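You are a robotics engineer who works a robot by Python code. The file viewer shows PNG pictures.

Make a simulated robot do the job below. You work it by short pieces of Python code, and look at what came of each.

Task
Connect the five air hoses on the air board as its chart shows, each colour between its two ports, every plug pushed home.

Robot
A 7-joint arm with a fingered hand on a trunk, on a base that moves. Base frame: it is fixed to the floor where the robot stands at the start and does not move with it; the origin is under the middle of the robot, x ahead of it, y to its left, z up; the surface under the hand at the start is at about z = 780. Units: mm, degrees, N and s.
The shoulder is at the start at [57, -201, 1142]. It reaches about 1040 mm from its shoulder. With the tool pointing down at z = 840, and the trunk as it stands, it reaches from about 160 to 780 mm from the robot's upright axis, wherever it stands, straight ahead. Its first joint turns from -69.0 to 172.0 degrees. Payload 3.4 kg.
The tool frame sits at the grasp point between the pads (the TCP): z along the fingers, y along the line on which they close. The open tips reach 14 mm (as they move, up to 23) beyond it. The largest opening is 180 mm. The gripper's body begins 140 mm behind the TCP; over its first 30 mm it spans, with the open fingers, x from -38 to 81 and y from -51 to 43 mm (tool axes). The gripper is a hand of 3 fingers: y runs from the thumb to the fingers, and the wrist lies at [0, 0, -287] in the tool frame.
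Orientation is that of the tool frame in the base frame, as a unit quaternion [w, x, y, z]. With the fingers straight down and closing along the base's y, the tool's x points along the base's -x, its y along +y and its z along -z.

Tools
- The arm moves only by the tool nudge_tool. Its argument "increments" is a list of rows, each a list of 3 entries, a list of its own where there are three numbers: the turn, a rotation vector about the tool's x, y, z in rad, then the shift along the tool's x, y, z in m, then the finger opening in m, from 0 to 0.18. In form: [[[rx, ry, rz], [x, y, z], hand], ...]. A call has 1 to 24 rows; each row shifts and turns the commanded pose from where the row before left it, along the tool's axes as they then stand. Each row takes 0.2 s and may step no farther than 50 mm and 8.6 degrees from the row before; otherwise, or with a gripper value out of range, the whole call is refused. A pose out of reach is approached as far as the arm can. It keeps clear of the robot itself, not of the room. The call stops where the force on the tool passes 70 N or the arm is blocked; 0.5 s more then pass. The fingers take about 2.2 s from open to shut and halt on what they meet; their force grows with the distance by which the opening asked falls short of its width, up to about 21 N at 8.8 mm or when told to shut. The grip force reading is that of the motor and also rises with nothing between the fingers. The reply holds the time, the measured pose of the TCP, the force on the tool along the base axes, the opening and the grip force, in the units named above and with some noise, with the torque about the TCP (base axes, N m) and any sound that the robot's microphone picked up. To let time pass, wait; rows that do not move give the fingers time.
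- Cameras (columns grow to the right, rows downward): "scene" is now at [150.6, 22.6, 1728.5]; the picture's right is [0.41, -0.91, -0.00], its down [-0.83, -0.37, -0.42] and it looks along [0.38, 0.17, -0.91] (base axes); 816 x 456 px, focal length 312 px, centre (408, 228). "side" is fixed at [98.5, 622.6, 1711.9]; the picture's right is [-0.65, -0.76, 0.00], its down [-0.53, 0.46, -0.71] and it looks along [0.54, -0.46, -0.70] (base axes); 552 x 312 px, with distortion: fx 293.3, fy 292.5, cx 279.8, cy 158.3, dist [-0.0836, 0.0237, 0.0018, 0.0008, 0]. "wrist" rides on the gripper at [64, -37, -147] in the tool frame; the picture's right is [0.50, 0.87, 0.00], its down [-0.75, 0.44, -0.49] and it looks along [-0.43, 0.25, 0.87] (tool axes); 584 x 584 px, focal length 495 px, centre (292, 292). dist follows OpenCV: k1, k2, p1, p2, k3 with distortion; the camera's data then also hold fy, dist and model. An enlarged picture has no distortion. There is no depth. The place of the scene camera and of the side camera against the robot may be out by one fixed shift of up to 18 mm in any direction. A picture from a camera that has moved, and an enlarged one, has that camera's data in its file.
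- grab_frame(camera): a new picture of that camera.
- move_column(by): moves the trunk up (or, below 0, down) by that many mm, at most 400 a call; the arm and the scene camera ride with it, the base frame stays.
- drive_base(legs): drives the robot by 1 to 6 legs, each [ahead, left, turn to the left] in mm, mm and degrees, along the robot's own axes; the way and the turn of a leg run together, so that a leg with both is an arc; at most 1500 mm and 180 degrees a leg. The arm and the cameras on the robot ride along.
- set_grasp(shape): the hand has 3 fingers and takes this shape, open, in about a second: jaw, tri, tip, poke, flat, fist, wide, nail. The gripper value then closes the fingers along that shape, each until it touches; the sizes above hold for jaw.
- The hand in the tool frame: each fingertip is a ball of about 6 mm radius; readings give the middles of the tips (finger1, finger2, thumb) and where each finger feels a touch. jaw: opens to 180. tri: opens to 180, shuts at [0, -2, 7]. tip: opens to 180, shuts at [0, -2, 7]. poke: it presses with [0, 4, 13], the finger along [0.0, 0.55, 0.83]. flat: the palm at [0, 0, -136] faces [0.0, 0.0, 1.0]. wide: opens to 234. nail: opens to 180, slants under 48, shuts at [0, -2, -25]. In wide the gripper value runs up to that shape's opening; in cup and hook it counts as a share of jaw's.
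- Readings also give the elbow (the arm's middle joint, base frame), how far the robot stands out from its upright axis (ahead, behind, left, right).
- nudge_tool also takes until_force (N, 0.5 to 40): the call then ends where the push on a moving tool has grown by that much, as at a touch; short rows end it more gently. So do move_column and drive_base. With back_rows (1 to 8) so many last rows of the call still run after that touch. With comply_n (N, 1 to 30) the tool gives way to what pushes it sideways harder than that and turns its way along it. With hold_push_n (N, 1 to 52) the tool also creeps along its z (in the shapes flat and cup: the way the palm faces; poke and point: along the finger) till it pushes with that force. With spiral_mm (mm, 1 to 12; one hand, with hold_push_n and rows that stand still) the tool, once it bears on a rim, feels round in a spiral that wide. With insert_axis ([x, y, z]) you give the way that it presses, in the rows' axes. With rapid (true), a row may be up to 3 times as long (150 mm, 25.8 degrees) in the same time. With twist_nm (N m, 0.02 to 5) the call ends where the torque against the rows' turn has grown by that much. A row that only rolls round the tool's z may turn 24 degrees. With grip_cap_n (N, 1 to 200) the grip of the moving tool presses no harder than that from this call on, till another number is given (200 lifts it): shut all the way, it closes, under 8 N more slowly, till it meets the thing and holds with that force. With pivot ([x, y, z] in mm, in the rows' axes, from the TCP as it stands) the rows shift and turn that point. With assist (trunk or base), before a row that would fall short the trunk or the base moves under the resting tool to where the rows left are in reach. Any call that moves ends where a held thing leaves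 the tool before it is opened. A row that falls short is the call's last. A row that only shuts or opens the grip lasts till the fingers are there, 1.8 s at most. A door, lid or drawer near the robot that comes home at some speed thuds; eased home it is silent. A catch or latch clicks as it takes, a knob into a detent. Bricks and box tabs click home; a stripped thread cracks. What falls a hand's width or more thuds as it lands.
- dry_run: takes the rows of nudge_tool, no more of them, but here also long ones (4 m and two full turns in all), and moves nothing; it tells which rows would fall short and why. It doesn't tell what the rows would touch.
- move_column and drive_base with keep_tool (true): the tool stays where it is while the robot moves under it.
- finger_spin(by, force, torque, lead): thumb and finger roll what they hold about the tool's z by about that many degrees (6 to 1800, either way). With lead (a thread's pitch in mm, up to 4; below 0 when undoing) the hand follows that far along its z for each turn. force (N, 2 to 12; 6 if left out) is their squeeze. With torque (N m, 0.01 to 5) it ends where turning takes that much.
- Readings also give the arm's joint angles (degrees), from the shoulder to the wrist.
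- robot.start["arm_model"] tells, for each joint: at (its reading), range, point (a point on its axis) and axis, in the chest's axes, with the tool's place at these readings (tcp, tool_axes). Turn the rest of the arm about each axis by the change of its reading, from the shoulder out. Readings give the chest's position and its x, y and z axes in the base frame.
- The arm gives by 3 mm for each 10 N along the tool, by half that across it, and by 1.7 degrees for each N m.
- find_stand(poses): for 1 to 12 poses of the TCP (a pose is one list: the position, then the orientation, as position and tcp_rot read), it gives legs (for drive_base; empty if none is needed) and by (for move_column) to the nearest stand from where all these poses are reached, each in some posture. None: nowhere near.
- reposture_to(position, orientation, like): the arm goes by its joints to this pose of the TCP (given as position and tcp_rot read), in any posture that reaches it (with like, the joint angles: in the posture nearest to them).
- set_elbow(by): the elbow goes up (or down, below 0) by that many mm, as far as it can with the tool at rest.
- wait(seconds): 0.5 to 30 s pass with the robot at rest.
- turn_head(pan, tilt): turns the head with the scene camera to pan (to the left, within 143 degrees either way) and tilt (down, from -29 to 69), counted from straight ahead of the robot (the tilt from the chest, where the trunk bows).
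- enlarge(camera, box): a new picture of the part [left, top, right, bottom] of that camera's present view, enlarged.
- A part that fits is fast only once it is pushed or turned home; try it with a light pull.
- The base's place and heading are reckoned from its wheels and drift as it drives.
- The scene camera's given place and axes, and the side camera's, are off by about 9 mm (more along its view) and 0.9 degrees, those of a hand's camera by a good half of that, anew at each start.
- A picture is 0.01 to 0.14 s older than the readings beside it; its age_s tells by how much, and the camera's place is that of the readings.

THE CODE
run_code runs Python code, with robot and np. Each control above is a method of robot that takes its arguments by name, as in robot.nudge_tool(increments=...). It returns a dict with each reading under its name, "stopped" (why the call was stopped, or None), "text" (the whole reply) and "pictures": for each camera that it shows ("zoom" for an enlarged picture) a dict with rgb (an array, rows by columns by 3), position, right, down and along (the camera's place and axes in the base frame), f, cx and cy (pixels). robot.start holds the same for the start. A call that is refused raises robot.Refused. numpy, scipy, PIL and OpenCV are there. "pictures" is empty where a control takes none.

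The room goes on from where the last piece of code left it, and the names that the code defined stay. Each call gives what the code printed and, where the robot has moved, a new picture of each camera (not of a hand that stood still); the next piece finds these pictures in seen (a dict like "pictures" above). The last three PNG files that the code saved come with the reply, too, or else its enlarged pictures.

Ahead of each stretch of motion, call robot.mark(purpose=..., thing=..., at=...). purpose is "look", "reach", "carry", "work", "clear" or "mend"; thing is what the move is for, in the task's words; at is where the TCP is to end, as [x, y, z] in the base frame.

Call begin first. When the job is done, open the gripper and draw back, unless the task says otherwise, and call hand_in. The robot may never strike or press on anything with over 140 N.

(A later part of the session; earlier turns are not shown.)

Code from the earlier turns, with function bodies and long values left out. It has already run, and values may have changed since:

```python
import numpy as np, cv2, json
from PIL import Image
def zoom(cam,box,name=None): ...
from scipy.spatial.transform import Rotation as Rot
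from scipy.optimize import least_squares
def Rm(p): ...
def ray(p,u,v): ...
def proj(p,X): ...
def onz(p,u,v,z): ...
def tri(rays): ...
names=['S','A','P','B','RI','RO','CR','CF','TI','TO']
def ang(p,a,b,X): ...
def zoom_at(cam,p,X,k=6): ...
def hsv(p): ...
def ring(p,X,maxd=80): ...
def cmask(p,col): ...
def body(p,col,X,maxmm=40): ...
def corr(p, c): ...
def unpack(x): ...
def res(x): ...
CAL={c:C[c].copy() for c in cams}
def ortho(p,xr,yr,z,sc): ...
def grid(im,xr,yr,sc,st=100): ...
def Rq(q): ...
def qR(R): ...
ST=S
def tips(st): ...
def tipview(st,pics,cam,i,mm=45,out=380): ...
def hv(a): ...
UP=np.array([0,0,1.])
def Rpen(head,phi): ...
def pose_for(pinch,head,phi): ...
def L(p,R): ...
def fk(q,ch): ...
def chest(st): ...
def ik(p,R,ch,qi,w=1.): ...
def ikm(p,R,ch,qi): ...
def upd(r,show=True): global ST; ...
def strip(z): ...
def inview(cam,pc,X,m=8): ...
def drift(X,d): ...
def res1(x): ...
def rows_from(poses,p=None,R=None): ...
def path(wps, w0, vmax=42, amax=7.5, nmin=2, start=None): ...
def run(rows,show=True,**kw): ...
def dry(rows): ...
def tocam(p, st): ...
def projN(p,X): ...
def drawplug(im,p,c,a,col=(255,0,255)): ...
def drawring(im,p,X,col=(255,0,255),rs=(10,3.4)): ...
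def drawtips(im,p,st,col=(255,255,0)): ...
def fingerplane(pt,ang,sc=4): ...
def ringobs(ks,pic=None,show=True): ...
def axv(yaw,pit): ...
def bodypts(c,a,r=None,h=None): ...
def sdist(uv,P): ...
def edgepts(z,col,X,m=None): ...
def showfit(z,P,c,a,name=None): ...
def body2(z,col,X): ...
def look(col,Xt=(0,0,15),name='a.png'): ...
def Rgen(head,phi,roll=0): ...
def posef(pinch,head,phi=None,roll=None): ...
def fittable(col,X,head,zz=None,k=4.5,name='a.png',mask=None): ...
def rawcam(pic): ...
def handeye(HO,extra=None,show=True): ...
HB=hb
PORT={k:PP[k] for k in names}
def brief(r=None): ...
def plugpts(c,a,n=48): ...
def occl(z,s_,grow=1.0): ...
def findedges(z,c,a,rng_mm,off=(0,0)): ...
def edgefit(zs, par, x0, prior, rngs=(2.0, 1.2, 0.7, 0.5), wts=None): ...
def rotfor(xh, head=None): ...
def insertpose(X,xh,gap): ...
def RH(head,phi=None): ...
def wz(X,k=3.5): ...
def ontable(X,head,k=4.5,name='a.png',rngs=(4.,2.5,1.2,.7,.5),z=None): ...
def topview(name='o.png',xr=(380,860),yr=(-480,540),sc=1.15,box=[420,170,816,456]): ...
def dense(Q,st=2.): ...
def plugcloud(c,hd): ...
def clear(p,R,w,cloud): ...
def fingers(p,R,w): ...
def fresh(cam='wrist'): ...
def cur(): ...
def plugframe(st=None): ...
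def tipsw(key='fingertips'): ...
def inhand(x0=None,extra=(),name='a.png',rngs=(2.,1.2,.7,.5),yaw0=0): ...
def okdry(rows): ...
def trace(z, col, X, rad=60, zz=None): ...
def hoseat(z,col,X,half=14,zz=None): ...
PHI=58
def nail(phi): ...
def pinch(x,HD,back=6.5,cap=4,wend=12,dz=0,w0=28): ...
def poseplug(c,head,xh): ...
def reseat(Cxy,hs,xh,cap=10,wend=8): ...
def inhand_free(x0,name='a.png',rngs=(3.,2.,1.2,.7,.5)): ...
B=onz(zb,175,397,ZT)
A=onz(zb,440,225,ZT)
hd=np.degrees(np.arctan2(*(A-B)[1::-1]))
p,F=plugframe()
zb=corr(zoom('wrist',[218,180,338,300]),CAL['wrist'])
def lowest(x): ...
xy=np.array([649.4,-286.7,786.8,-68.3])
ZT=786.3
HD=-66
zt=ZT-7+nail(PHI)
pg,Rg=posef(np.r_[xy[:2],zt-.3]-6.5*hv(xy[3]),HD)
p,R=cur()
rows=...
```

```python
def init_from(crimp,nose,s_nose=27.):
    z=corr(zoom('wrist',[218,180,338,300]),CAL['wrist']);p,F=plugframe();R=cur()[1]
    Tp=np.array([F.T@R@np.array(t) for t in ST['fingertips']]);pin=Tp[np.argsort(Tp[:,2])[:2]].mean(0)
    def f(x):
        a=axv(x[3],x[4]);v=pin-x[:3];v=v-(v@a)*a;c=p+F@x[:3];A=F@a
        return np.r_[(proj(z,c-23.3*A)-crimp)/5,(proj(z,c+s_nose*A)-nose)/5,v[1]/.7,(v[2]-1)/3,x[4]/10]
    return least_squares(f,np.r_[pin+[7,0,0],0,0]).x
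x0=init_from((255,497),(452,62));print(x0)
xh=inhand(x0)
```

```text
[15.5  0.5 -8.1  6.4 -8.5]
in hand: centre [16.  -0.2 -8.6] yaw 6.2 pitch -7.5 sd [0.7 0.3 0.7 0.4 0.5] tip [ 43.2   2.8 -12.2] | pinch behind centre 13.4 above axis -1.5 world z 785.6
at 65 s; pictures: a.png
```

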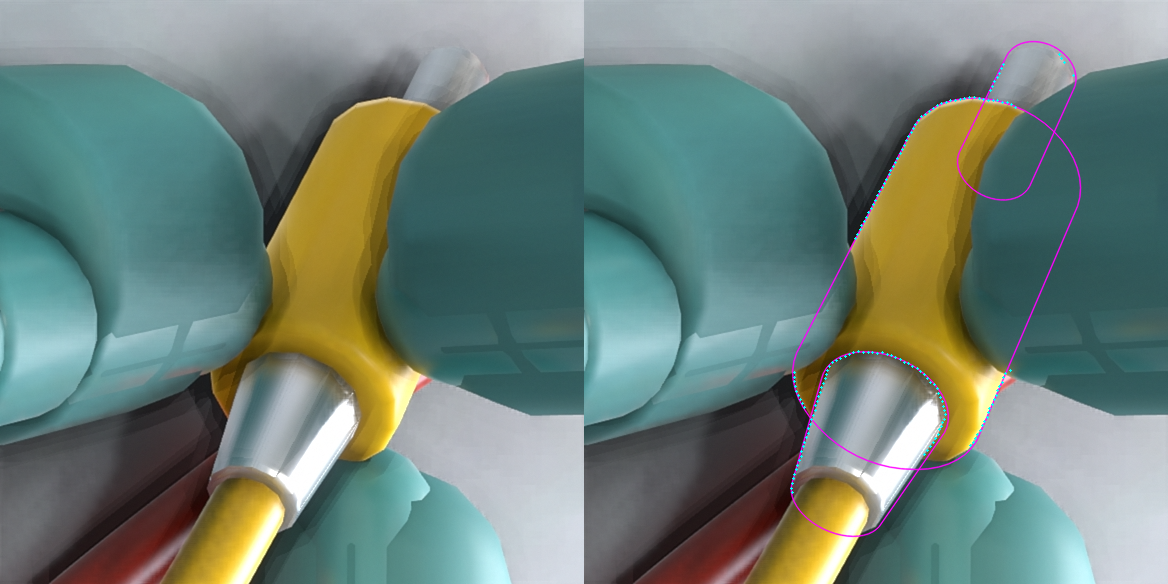

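```python
p,R=cur();h=hv(-62)
run(rows_from([(p+3*UP,R,26),(p+4*UP+4*h,RH(-64),26),(p+4*UP+8*h,RH(-63),26)]),False);brief();print(cur()[0],tipsw()[:,2])
Image.fromarray(zoom('wrist',[218,180,338,300])['rgb']).save('a.png')
```

```text
t 66.3 pos [ 650.2 -284.8  799.2] F [-1.2, 0.6, 3.2]  w 26.2 grip 0.1 q [ -40.  128.  -18.  116.   34.  -67. -137.]
 tips(pen) [[0.1, -19.8, 8.0], [17.6, 9.3, 7.0], [-16.1, 9.3, 7.0]] touch(pen) [None, None, [-15.0, 13.3, 14.2]]
[ 648.2 -285.8  798.6] [811.2 787.1 786.9]
at 66 s; pictures: scene, wrist, side, a.png
```

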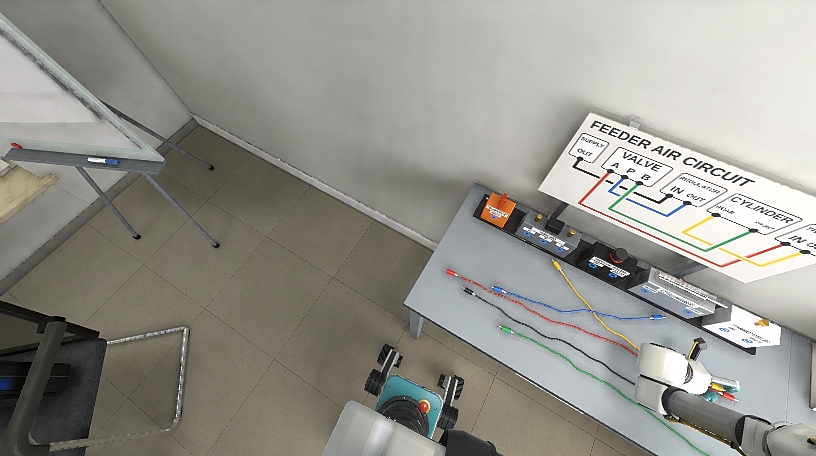

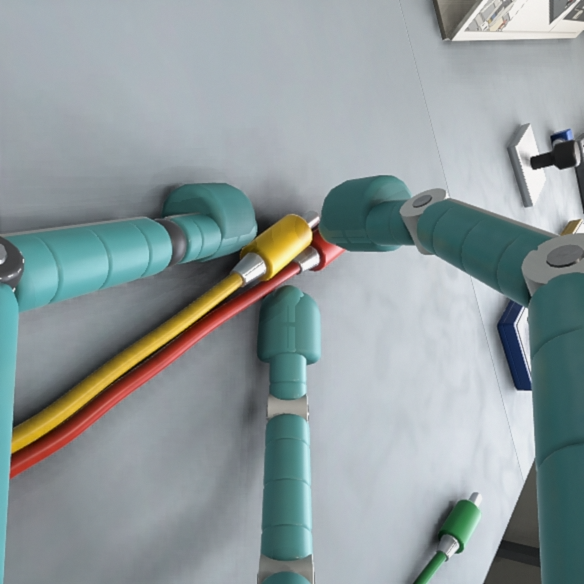

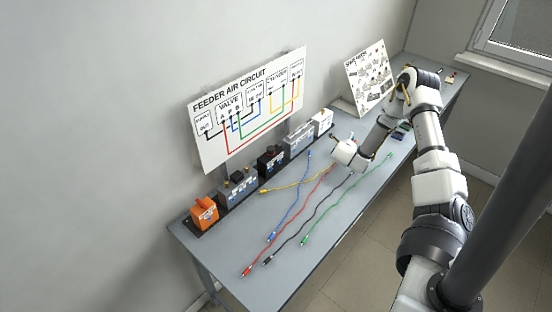

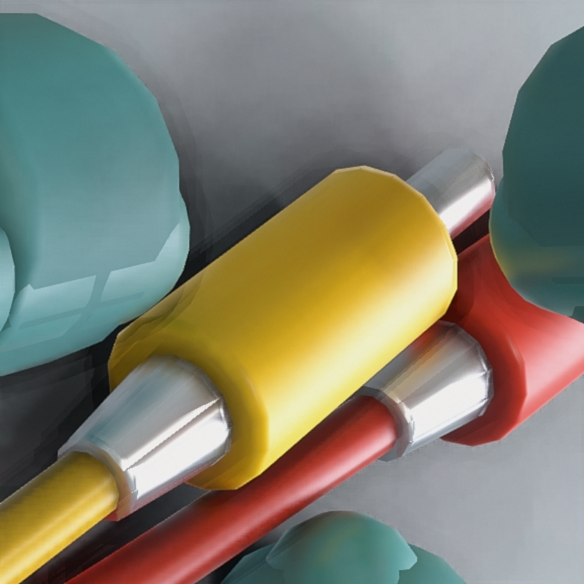

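```python
zb=corr(zoom('wrist',[218,180,338,300]),CAL['wrist']);ZT=786.3
B=onz(zb,92,487,ZT);A=onz(zb,470,177,ZT);hd=np.degrees(np.arctan2(*(A-B)[1::-1]));print(A,B,hd)
xy=ontable(B+23.3*hv(hd),hd,z=zb)
for uv,zz in(((385,420),ZT),((250,520),ZT-1.5),((130,584),ZT-2.5)):
    X=onz(zb,*uv,zz);print('red fwd,left',(X-xy[:3])@hv(xy[3]),(X-xy[:3])@hv(xy[3]+90))
print([((t-xy[:3])@hv(xy[3]),(t-xy[:3])@hv(xy[3]+90)) for t in tipsw()])
```

```text
[ 660.9 -320.8  786.3] [ 646.2 -273.2  786.3] -72.84689779759248
on bench [ 653.2 -296.2  785.7  -73.3] sd [0.  0.4 0.3 0.2]
red fwd,left 4.64662683761822 -10.623167785104217
red fwd,left -11.091543674121846 -10.061062772836395
red fwd,left -22.897849231455407 -8.133449028352345
[(np.float64(5.620799655598804), np.float64(1.2039516265845065)), (np.float64(-7.404623482999346), np.float64(-19.041071915737835)), (np.float64(-13.256465265417715), np.float64(14.185026813178071))]
at 66 s; pictures: a.png
```

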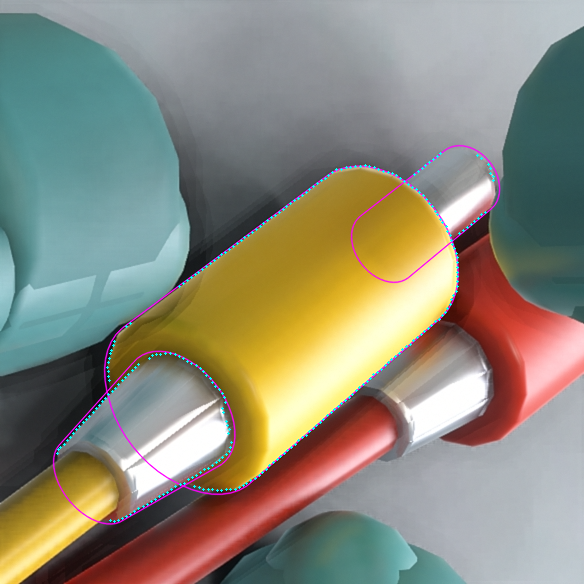

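```python
HD=-72;zt=ZT-7+nail(PHI);pg,Rg=posef(np.r_[xy[:2],zt]-5.5*hv(xy[3]),HD);p,R=cur()
rows=rows_from([(p+6*UP,RH(-66),26),(pg+10*UP,Rg,21),(pg+6*UP,Rg,21),(pg+2.5*UP,Rg,21),(pg+.3*UP,Rg,21),(pg-.5*UP,Rg,12),(pg-.5*UP,Rg,12),(pg-.5*UP,Rg,12)])
run(rows,False,grip_cap_n=4.5);brief();print(pg,cur()[0],tipsw()[:,2])
Image.fromarray(zoom('wrist',[218,180,338,300])['rgb']).save('b.png')
xh=inhand(yaw0=-1,rngs=(4,3,2,1.2,.7,.5))
```

```text
t 69.0 pos [ 653.1 -288.3  798.1] F [-0.2, 0.5, 1.3] [0.2, 0.62, 1.05] w 12.7 grip 2.9 q [ -45.  131.  -12.  112.   46.  -68. -137.]
 tips(pen) [[-0.8, -7.2, 5.3], [10.8, 2.4, 6.0], [-9.9, 6.1, 7.4]] touch(pen) [[0.8, -1.5, 8.1], [7.2, 3.6, 7.6], [-6.9, 5.6, 7.0]]
[ 651.  -288.9  797.6] [ 651.6 -287.6  796.2] [799.5 791.  787.1]
in hand: centre [  8.8  -1.5 -11.8] yaw 2.8 pitch 0.2 sd [0.6 0.3 0.7 0.5 0.9] tip [ 36.4  -0.1 -11.7] | pinch behind centre 5.3 above axis 4.7 world z 784.4
at 69 s; pictures: scene, wrist, side, b.png, a.png
```

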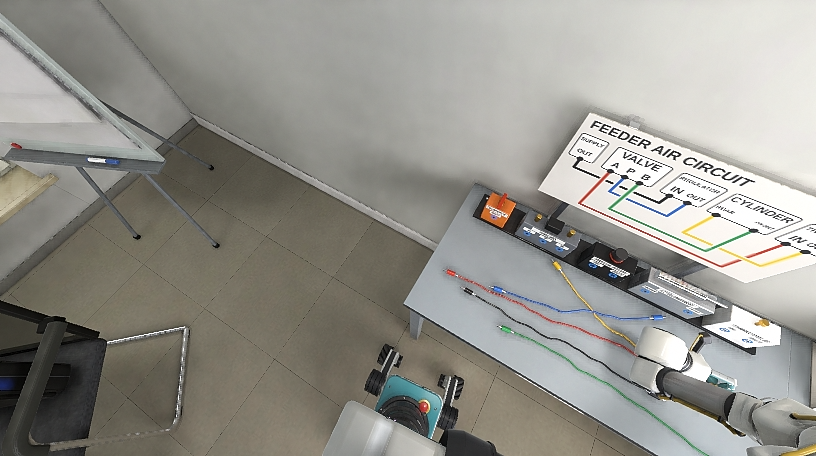

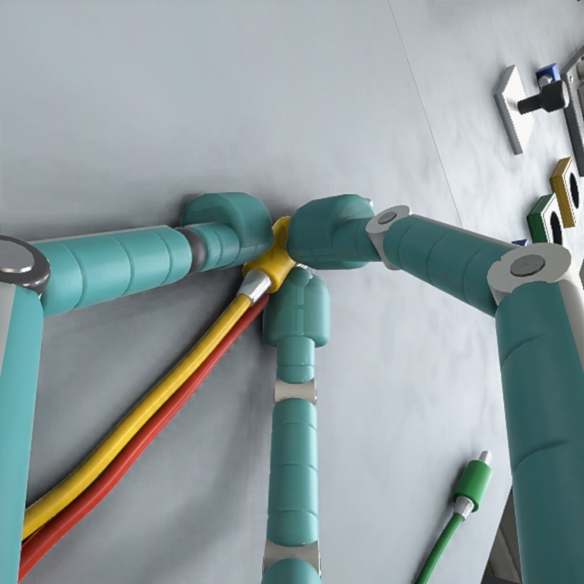

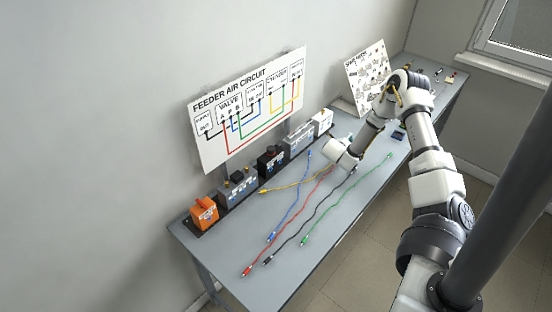

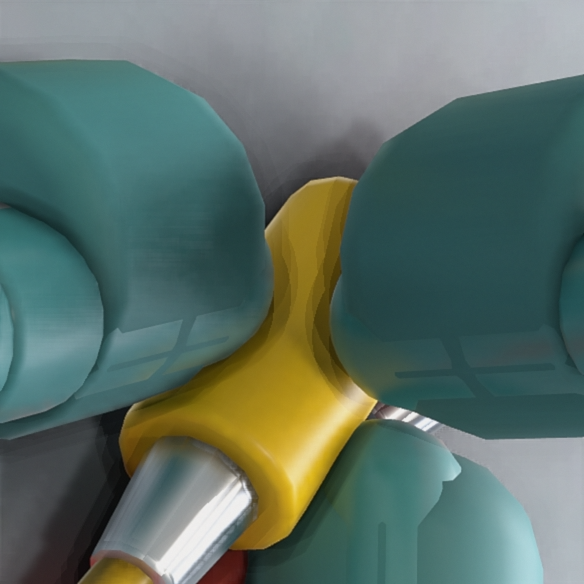

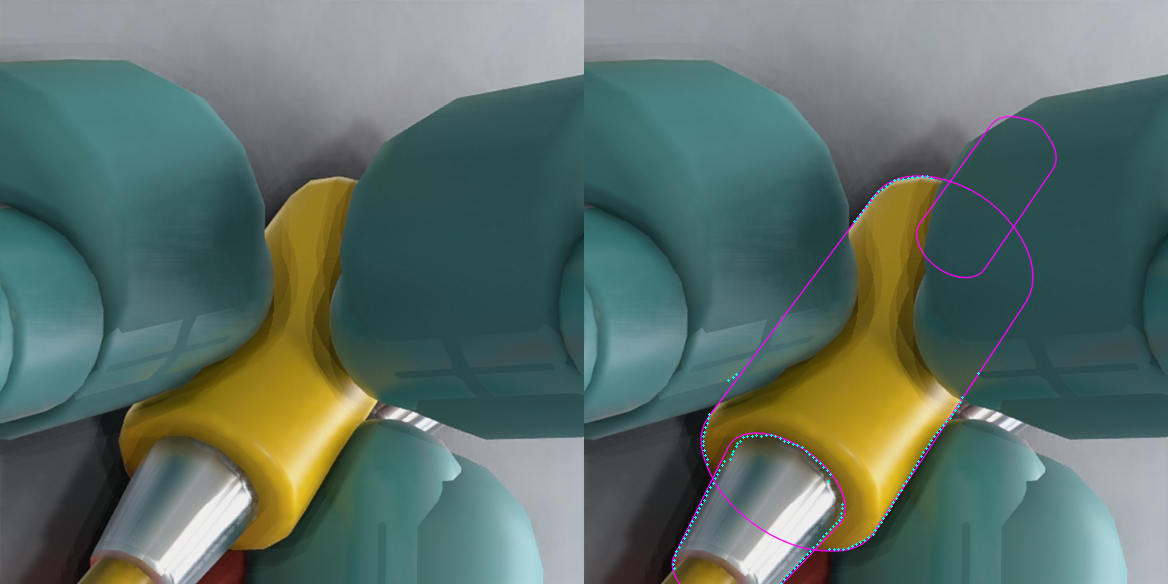

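```python
p,R=cur();tgt=np.array([698,-325,p[2]+.5])
rows=path([(p+[6,0,3],R,12),(tgt+[4,-3,2],RH(-70),12),(tgt,RH(-71),12)],12,vmax=16)
run(rows,False);brief()
xh=inhand(xh,rngs=(4,3,2,1.2,.7,.5));print(cur()[0],tipsw()[:,2])
```

```text
t 71.4 pos [ 699.9 -327.6  796.8] F [0.4, -2.2, 1.7]  w 10.1 grip 0.6 q [ -48.  131.  -10.  102.   48.  -62. -143.]
 tips(pen) [[-0.6, -11.5, 7.0], [12.1, 3.1, 7.6], [-11.1, 5.7, 8.4]] touch(pen) [None, [7.3, 4.6, 7.8], [-6.5, 7.1, 7.7]]
in hand: centre [  9.5  -1.7 -12.5] yaw 1.4 pitch 0.1 sd [0.6 0.3 0.6 0.4 0.7] tip [ 37.1  -1.  -12.5] | pinch behind centre 5.0 above axis 4.6 world z 784.7
[ 697.8 -327.1  797.2] [803.3 790.6 787.9]
at 72 s; pictures: scene, wrist, side, a.png
```

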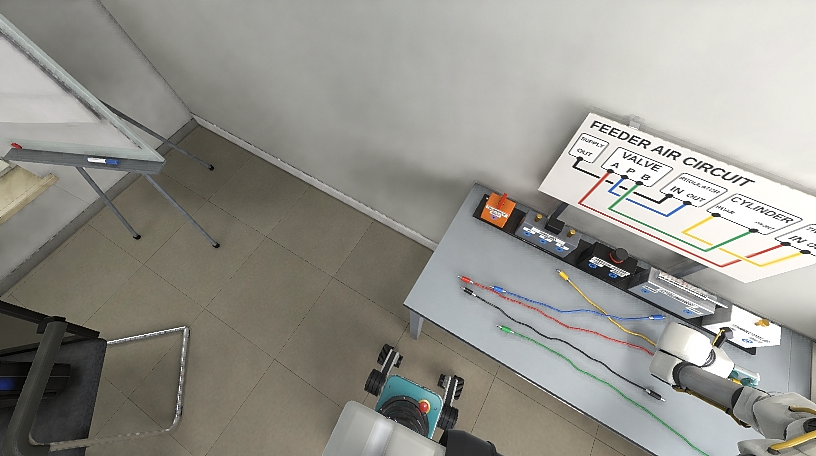

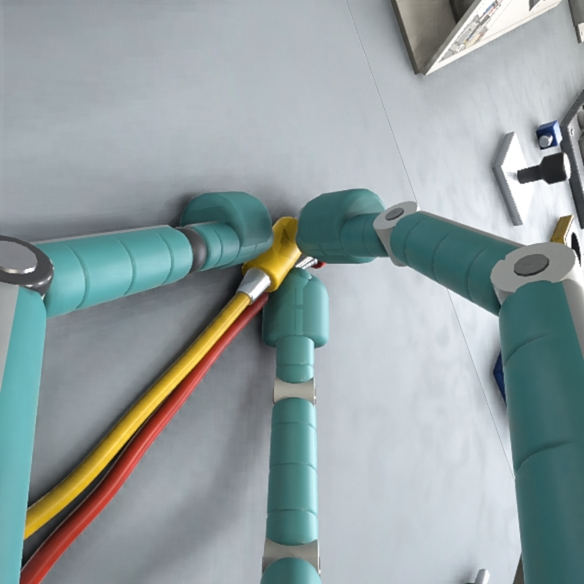

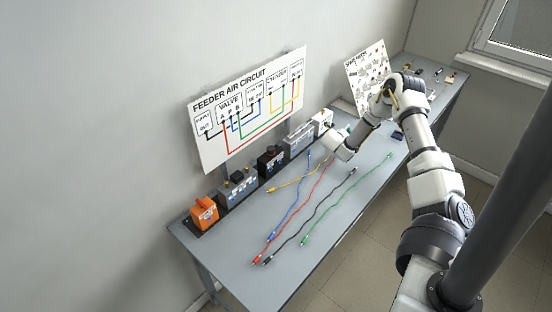

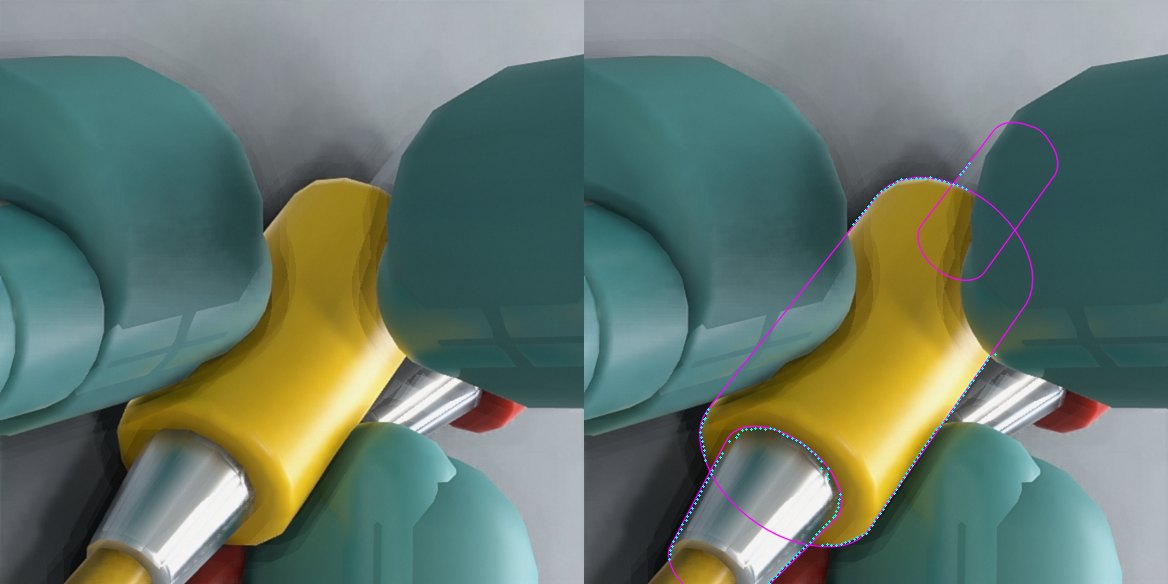

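```python
p,R=cur();Rp=Rpen(-71,PHI);rt=-hv(-71+90)
def tipoff(w): return Rp@np.array([0,(6+w/2)/2,7.])
T0_=p+tipoff(14);print(T0_)
T0_[2]=787.8
ps=[(T0_-tipoff(w)+rt*s,R,w) for w,s in((24,1),(36,6),(48,11),(60,16),(72,21),(72,23))]
q=ps[-1][0]
ps+=[(q+8*UP,R,72),(q+14*UP-8*rt,R,60),(T0_-tipoff(44)+20*UP+8*rt-6*hv(-71),R,46),(T0_-tipoff(30)+22*UP-12*hv(-71),R,32),(T0_-tipoff(28)+22*UP-14*hv(-71),R,28)]
run(rows_from(ps),False);brief()
```

```text
[ 698.6 -329.5  788. ]
t 74.3 pos [ 695.3 -314.5  820. ] F [-0.1, 0.4, 0.8]  w 28.7 grip 0.0 q [ -43.  131.  -12.  106.   49.  -64. -144.]
 tips(pen) [[0.6, -15.9, 5.5], [18.9, 11.1, 5.8], [-14.8, 7.8, 5.9]] touch(pen) []
at 74 s; pictures: scene, wrist, side
```

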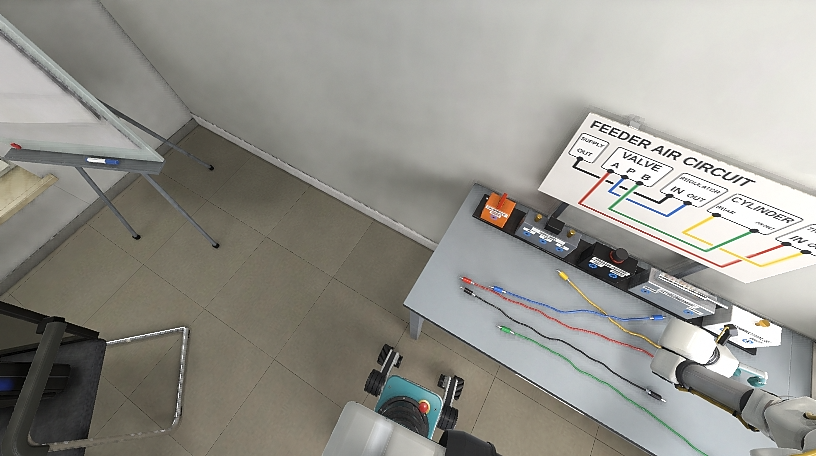

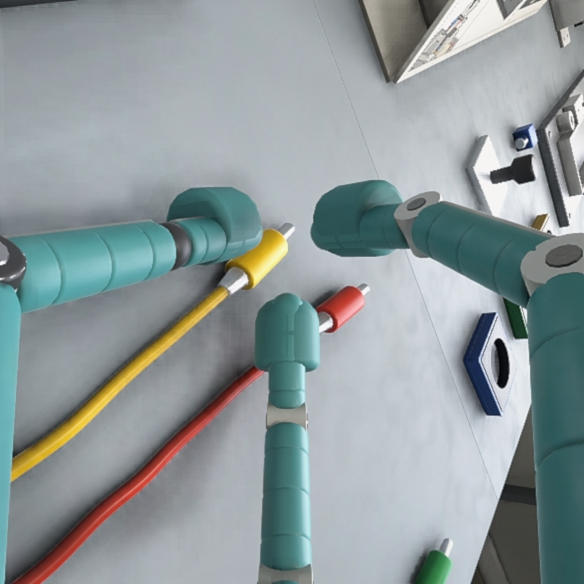

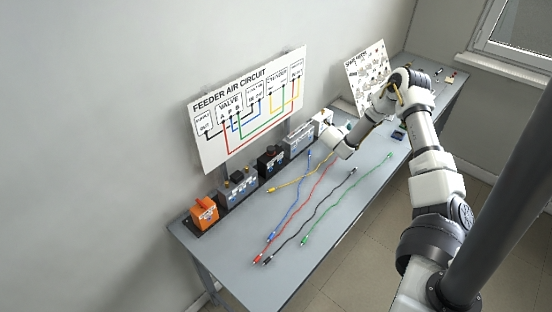

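```python
def guess(crimp,nose,pic=None):
    pw=corr(pic or fresh(),CAL['wrist']);B=onz(pw,*crimp,ZT);A=onz(pw,*nose,ZT);hd=np.degrees(np.arctan2(*(A-B)[1::-1]));return (A+B)/2-1.8*hv(hd),hd
ZT=786.
xy=ontable(*guess((224,287),(291,226)))
xr_=ontable(*guess((316,329),(366,287)),name='b.png')
print('red from yellow: fwd',(xr_[:3]-xy[:3])@hv(xy[3]),'left',(xr_[:3]-xy[:3])@hv(xy[3]+90));print(tipsw())
```

```text
on bench [ 692.9 -337.   785.6  -77.1] sd [0.1 0.4 0.3 0.2]
on bench [ 653.3 -376.9  785.7  -89.4] sd [0.2 0.5 0.4 0.3]
red from yellow: fwd 30.1324806333365 left -47.48095694366197
[[ 697.7 -327.5  832. ]
 [ 675.9 -320.1  808.9]
 [ 708.3 -310.9  811.6]]
at 74 s; pictures: a.png, b.png
```

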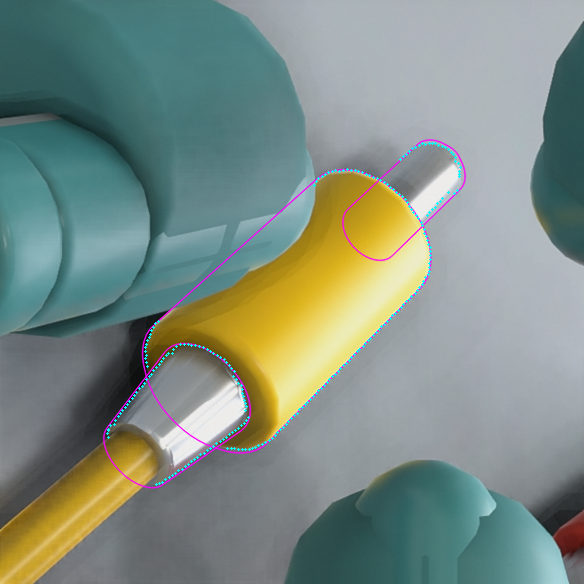

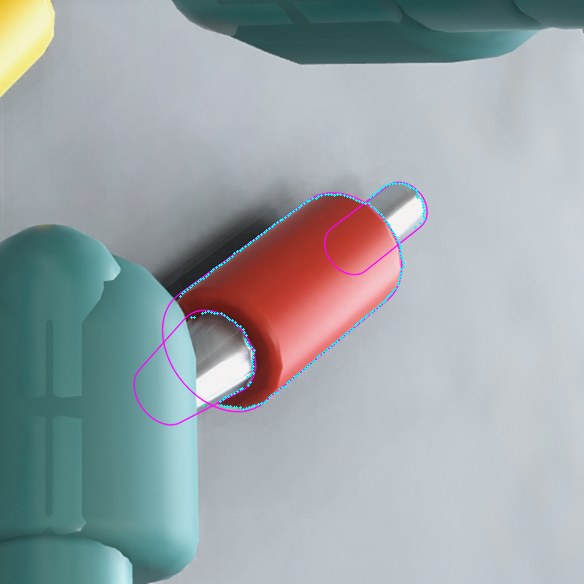

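```python
PHI=56
def pinch(x,HD,back=6.,cap=4.5,wend=10,dz=0,w0=28,wfirst=None):
    zt=ZT-7+nail(PHI)+dz
    pg,Rg=posef(np.r_[x[:2],zt-.3]-back*hv(x[3]),HD);h=hv(HD);k=.25*np.sin(np.radians(PHI))
    up=lambda w:(k*(w-19)+.3)*UP
    rows=rows_from([(pg+14*UP-6*h,Rg,wfirst or w0),(pg+7*UP-1*h,Rg,w0+2),(pg+up(w0),Rg,w0-1),(pg+up(23),Rg,23),(pg,Rg,19),(pg-.6*UP,Rg,wend),(pg-.6*UP,Rg,wend),(pg-.6*UP,Rg,wend)])
    run(rows,False,grip_cap_n=cap);brief()
    if ST['stopped'] and ST['grasp_force']<1:
        run(rows_from([(pg,Rg,wend)]*3),False);brief()
    print('aim',pg-.6*UP,'at',cur()[0],'tips z',tipsw()[:,2])
pinch(xy,-77,wfirst=38)
xh=inhand(yaw0=0,rngs=(3,2,1.2,.7,.5))
```

```text
t 76.7 pos [ 692.  -329.9  797.8] F [0.7, 0.3, 0.3] [0.22, 0.25, -0.05] w 14.6 grip 4.2 q [ -48.  131.   -8.  100.   56.  -62. -146.]
 tips(pen) [[0.3, -5.6, 5.0], [10.3, 4.4, 6.9], [-11.7, 6.7, 6.0]] touch(pen) [[0.0, -0.9, 8.3], [7.1, 5.6, 6.4], [-7.4, 6.4, 7.2]]
aim [ 691.1 -329.4  796.7] at [ 690.8 -329.   796.6] tips z [798.4 789.1 787.7]
in hand: centre [  9.6   0.3 -11.6] yaw 3.8 pitch -1.5 sd [0.7 0.4 0.8 0.4 0.6] tip [ 37.2   2.2 -12.4] | pinch behind centre 7.4 above axis 3.3 world z 784.9
at 77 s; pictures: scene, wrist, side, a.png
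```

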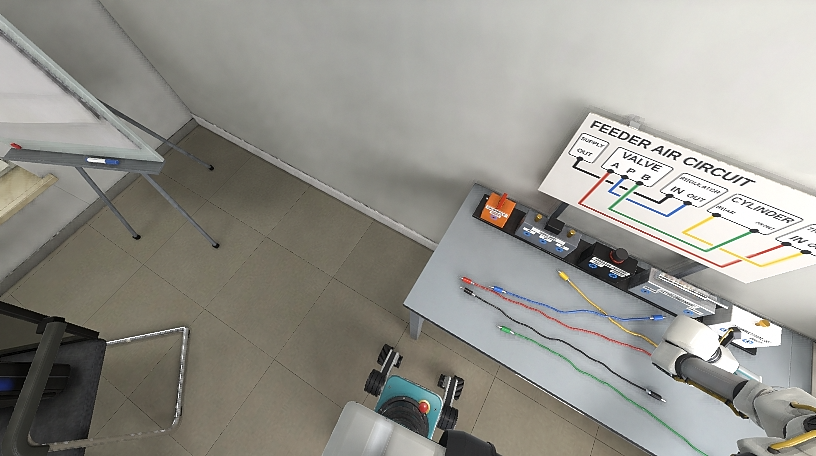

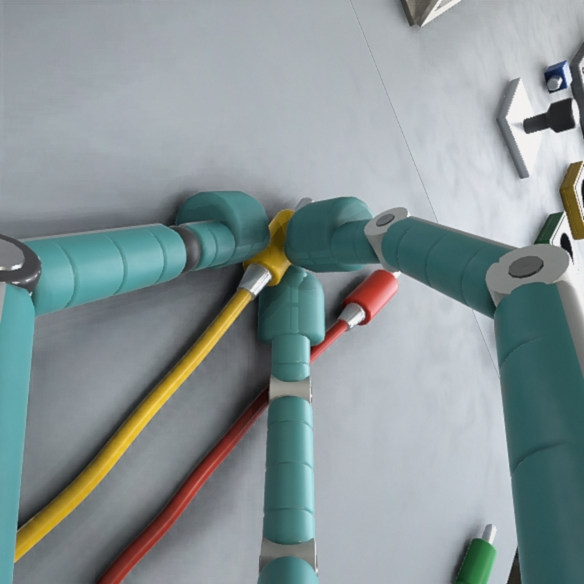

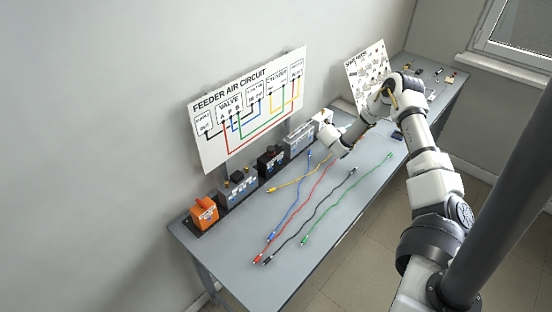

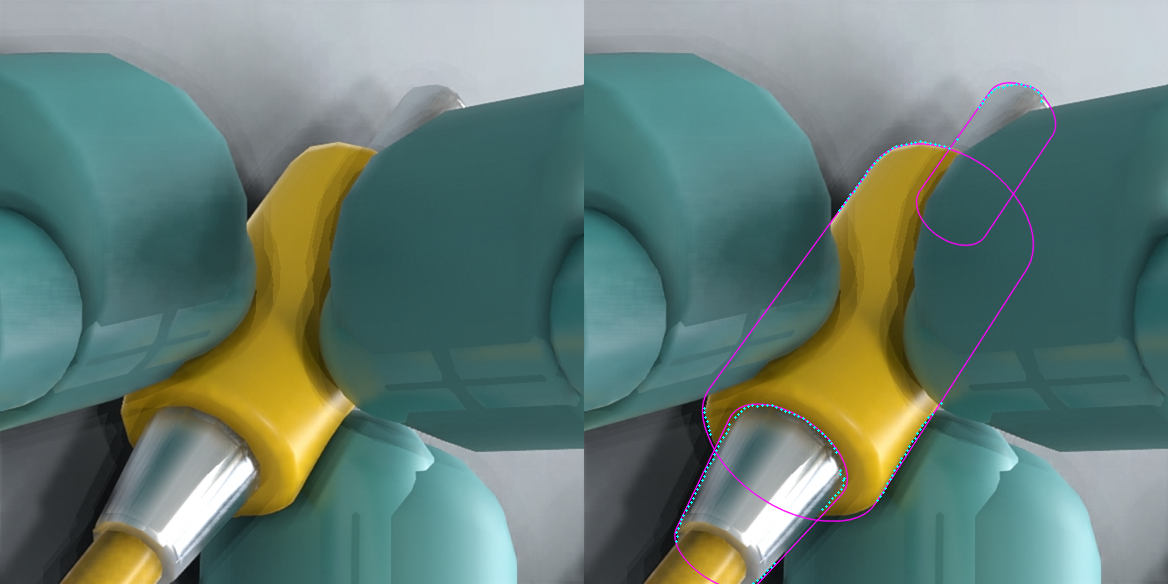

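```python
robot.mark(purpose='carry',thing='yellow hose plug',at=[float(a) for a in PORT['TO']-20*hv(HB)])
p,R=cur()
rows=path([(p+[2,-8,16],R,10),(np.array([708,-385,824.]),RH(-72),10),(np.array([714,-402,826.]),RH(-62),10),(np.array([712,-360,830.]),RH(-38),10)],10,vmax=22,amax=5);print(len(rows))
if okdry(rows):
    run(rows,False);brief();xh=inhand(xh)
```

```text
12
t 79.8 pos [ 714.  -358.7  830.4] F [-0.4, 0.6, -0.3]  w 12.9 grip 4.8 q [ -13.  116.  -42.  102.    1.  -38. -149.]
 tips(pen) [[0.3, -5.6, 5.0], [9.5, 5.0, 7.8], [-11.3, 7.4, 7.3]] touch(pen) [[-0.7, -0.6, 8.9], [6.3, 6.4, 6.6], [-7.6, 6.3, 7.0]]
in hand: centre [ 10.5   0.5 -12.8] yaw 3.3 pitch 0.6 sd [0.7 0.4 0.8 0.4 0.5] tip [ 38.1   2.1 -12.5] | pinch behind centre 7.7 above axis 3.5 world z 816.8
at 80 s; pictures: scene, wrist, side, a.png
```

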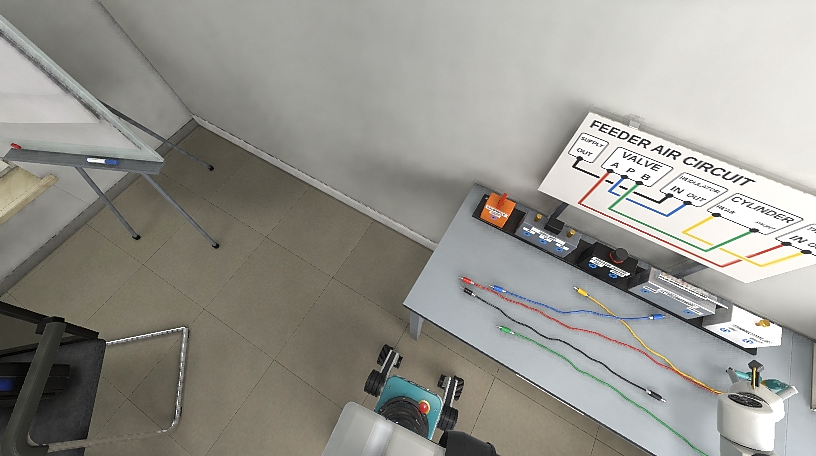

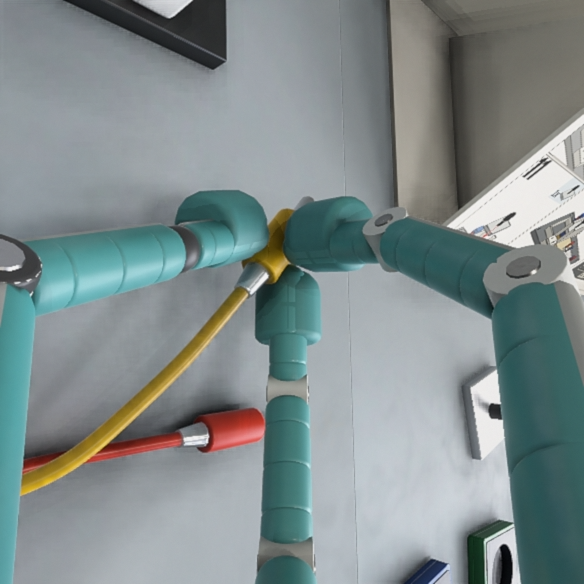

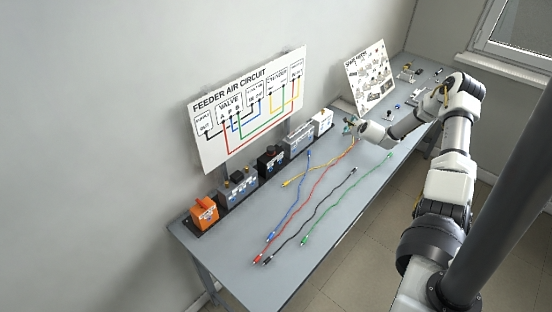

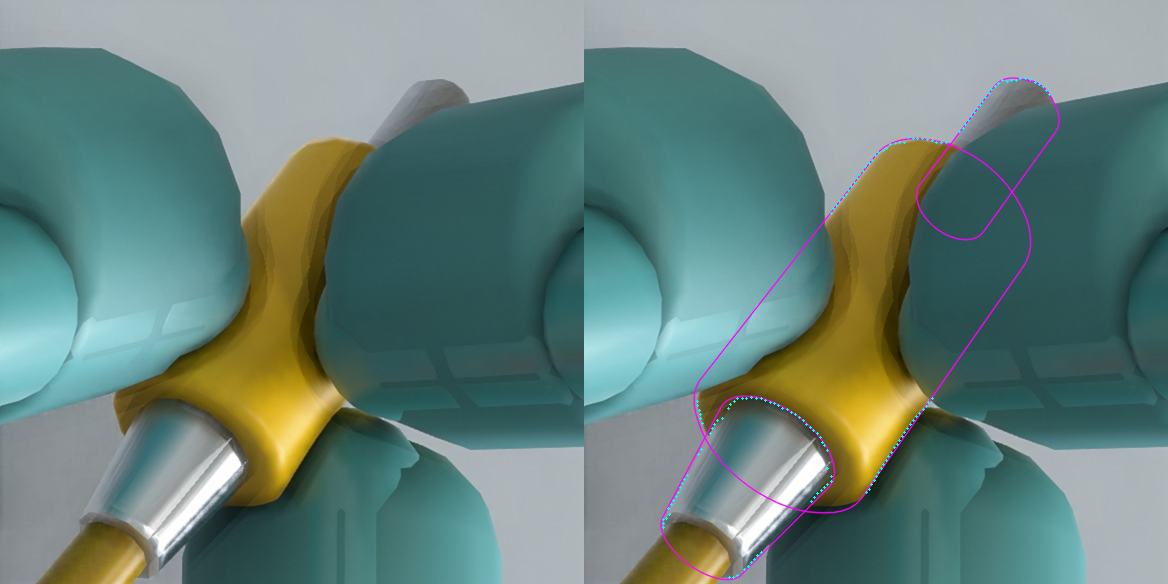

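```python
rows=path([(np.array([718,-318,838.]),RH(-10),5)],5,vmax=22,amax=5);print(len(rows))
if okdry(rows):
    run(rows,False);brief();xh=inhand(xh);ro=ringobs(names,fresh())
```

```text
7
t 81.8 pos [ 719.4 -320.3  840. ] F [-0.4, 0.9, 0.4]  w 14.4 grip 4.5 q [  33.  108.  -71.   89.  -58.   -8. -130.]
 tips(pen) [[-0.5, -7.2, 5.1], [9.2, 5.4, 6.1], [-11.3, 7.4, 7.3]] touch(pen) [[-1.3, -1.7, 8.1], [5.7, 5.6, 7.0], [-7.9, 6.7, 7.1]]
in hand: centre [ 10.3   0.4 -12.1] yaw 1.4 pitch 0.7 sd [0.9 0.4 0.9 0.5 0.8] tip [ 37.9   1.1 -11.7] | pinch behind centre 8.2 above axis 3.1 world z 825.6
TO left,up,radius [0.58, -0.95, 10.44] inl 1.00 D 217
at 82 s; pictures: scene, wrist, side, a.png
```

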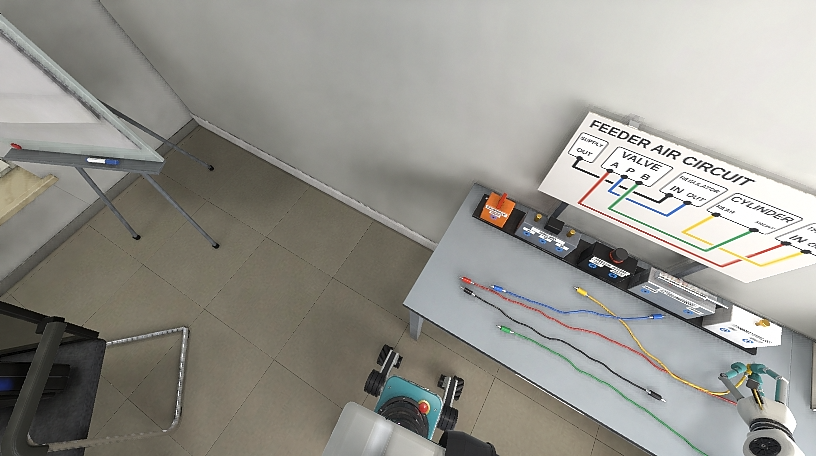

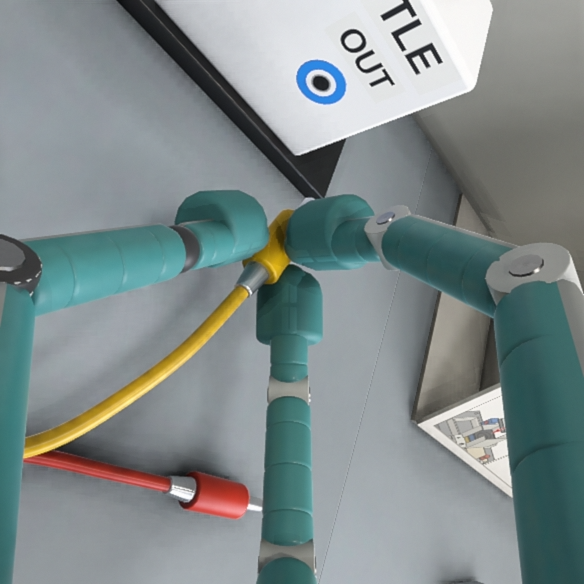

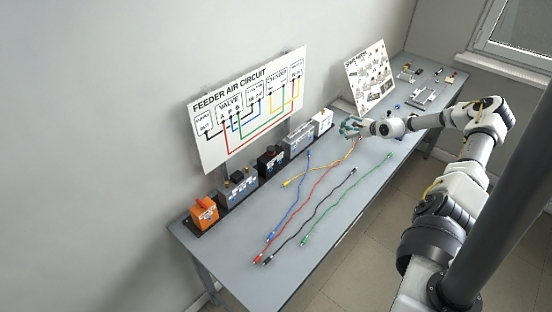

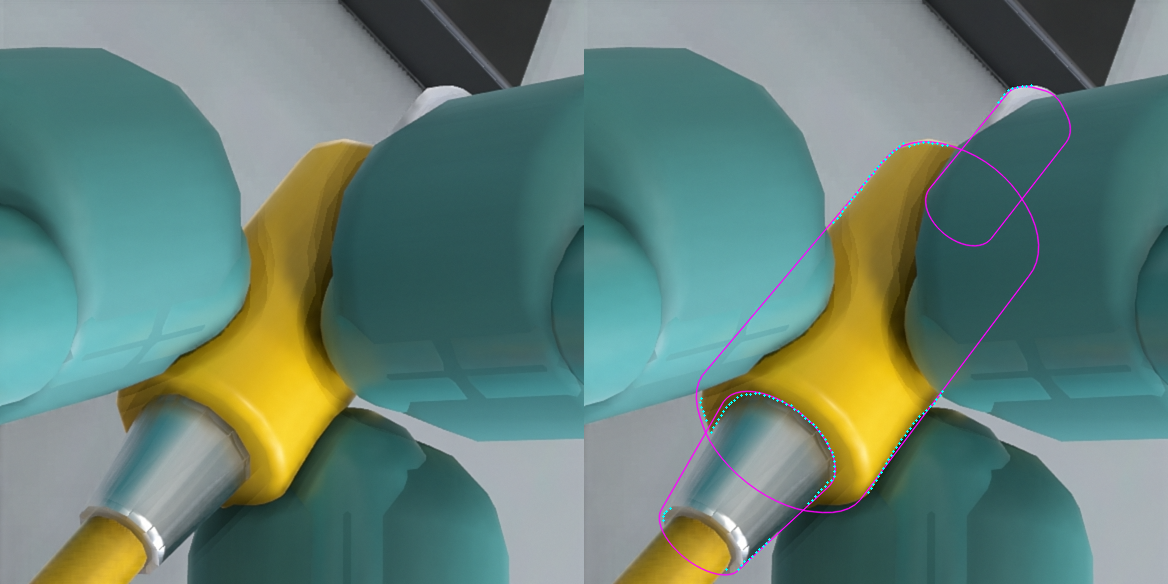

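```python
def portnow(k):
    o=ringobs([k],fresh()).get(k)
    if o is None or o['inl']<.35: return None
    cp=corr(o['z'],CAL['wrist'])['position'];w=.5 if o['inl']>.8 else 0.
    return cp+(o['X']-cp)*(1+w*(10.47/o['r']-1))
X=portnow('TO');print(X)
pi,Ri=insertpose(X,xh,8)
rows=path([(pi,Ri,5)],5,vmax=14,amax=4);print(len(rows))
if okdry(rows):
    run(rows,False);brief();xh=inhand(xh);X2=portnow('TO');p,F=plugframe();tip=p+F@(xh[:3]+27.6*axv(xh[3],xh[4]))
    B_=Rot.from_euler('z',HB,degrees=True).as_matrix()
    print('tip-port(fwd,left,up) old',B_.T@(tip-X),'new',None if X2 is None else B_.T@(tip-X2),'axis',np.degrees(B_.T@F@axv(xh[3],xh[4]))[1:])
```

```text
TO left,up,radius [0.58, -0.95, 10.44] inl 1.00 D 217
[ 800.4 -300.1  826.8]
6
t 84.4 pos [ 755.  -305.1  840.9] F [0.0, 0.0, -0.2]  w 14.3 grip 3.8 q [ -18.  117.  -34.   75. -121.  -24.  -55.]
 tips(pen) [[0.8, -6.1, 4.7], [9.2, 5.4, 6.1], [-11.3, 7.4, 7.3]] touch(pen) [[-1.3, -0.9, 8.2], [6.0, 5.6, 6.7], [-7.7, 6.3, 6.8]]
in hand: centre [ 10.   -0.  -12.3] yaw -0.7 pitch 1.8 sd [0.9 0.5 1.  0.5 0.9] tip [ 37.6  -0.4 -11.4] | pinch behind centre 8.0 above axis 3.5 world z 827.0
TO left,up,radius [0.46, 0.16, 10.42] inl 0.53 D 198
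tip-port(fwd,left,up) old [-7.1 -0.8  0.6] new [-6.8 -0.8 -0.7] axis [-2.2  0.8]
at 84 s; pictures: scene, wrist, side, a.png
```

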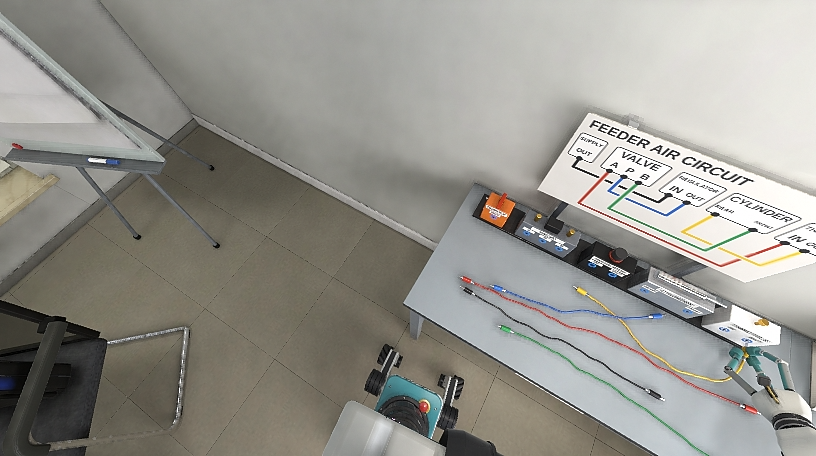

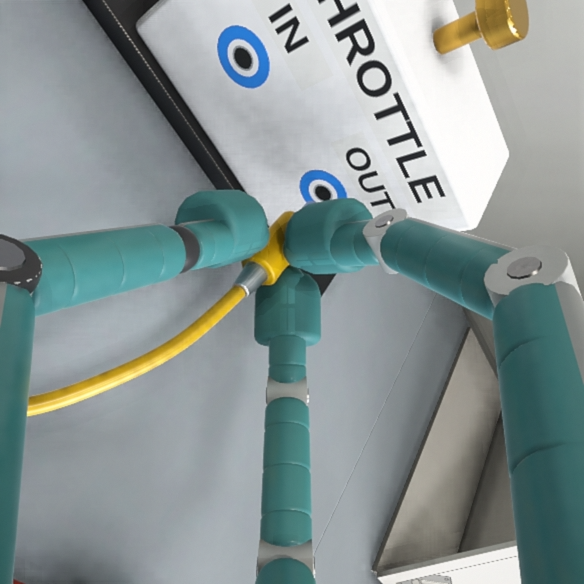

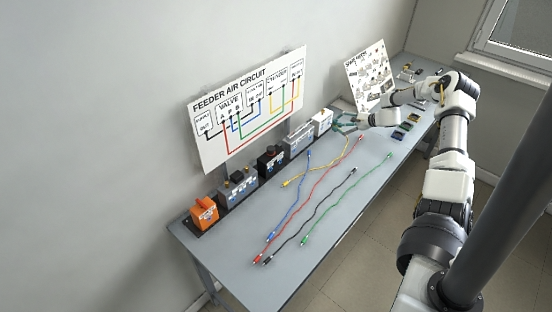

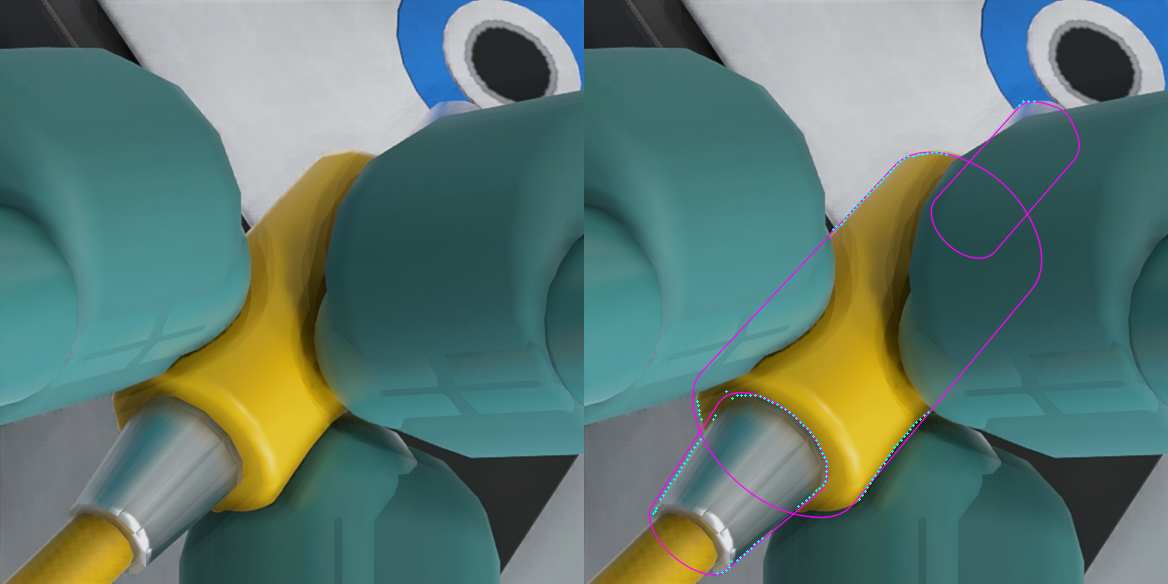

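```python
def status(k,X=None,show=True):
    global xh
    xh=inhand(xh);Xn=portnow(k);p,F=plugframe();tip=p+F@(xh[:3]+27.6*axv(xh[3],xh[4]))
    Xr=Xn if Xn is not None else (X if X is not None else PORT[k])
    print('tip-port(fwd,left,up)',B_.T@(tip-Xr),'(seen)' if Xn is not None else '(remembered)','axis',np.degrees(B_.T@F@axv(xh[3],xh[4]))[1:],'F(fwd,left,up)',B_.T@np.array(ST.get('mean force',ST['contact_force'])))
    return Xr
robot.mark(purpose='work',thing='yellow hose plug into THROTTLE OUT',at=[float(a) for a in cur()[0]+22*hv(HB)])
p,R=cur();n=hv(HB);q=p+B_@np.array([0,.5,.3])
run(rows_from([(q+s*n,R,5) for s in(2.5,5,7,9,11,13,15,17,19,21,23)]),False,until_force=4);brief();print('went',(cur()[0]-p)@n)
X=status('TO',X2)
```

```text
t 86.8 pos [ 769.6 -303.6  840.8] F [-0.4, 0.3, 0.5]  w 14.3 grip 4.6 q [ -22.  117.  -30.   73. -122.  -24.  -53.]
 tips(pen) [[-0.1, -7.1, 5.4], [10.4, 6.6, 6.9], [-11.3, 7.4, 7.3]] touch(pen) [[-0.1, -1.1, 8.4], [5.4, 5.7, 6.9], [-6.9, 6.6, 7.7]]
 >> stopped in row 9: the force on the tool changed by as much as was asked; the commanded pose now lies on the row's line, as far along as the tool got
went 12.813454652572625
in hand: centre [ 10.5  -0.3 -12.6] yaw 1.2 pitch 3.2 sd [0.7 0.4 0.8 0.5 0.9] tip [ 38.1   0.3 -11. ] | pinch behind centre 8.4 above axis 3.3 world z 825.6
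TO left,up,radius [-0.16, -1.96, 10.56] inl 0.56 D 190
tip-port(fwd,left,up) [6.5 0.2 0.6] (seen) axis [-0.4  2.1] F(fwd,left,up) [-0.4  0.3  0.5]
at 87 s; pictures: scene, wrist, side, a.png
```

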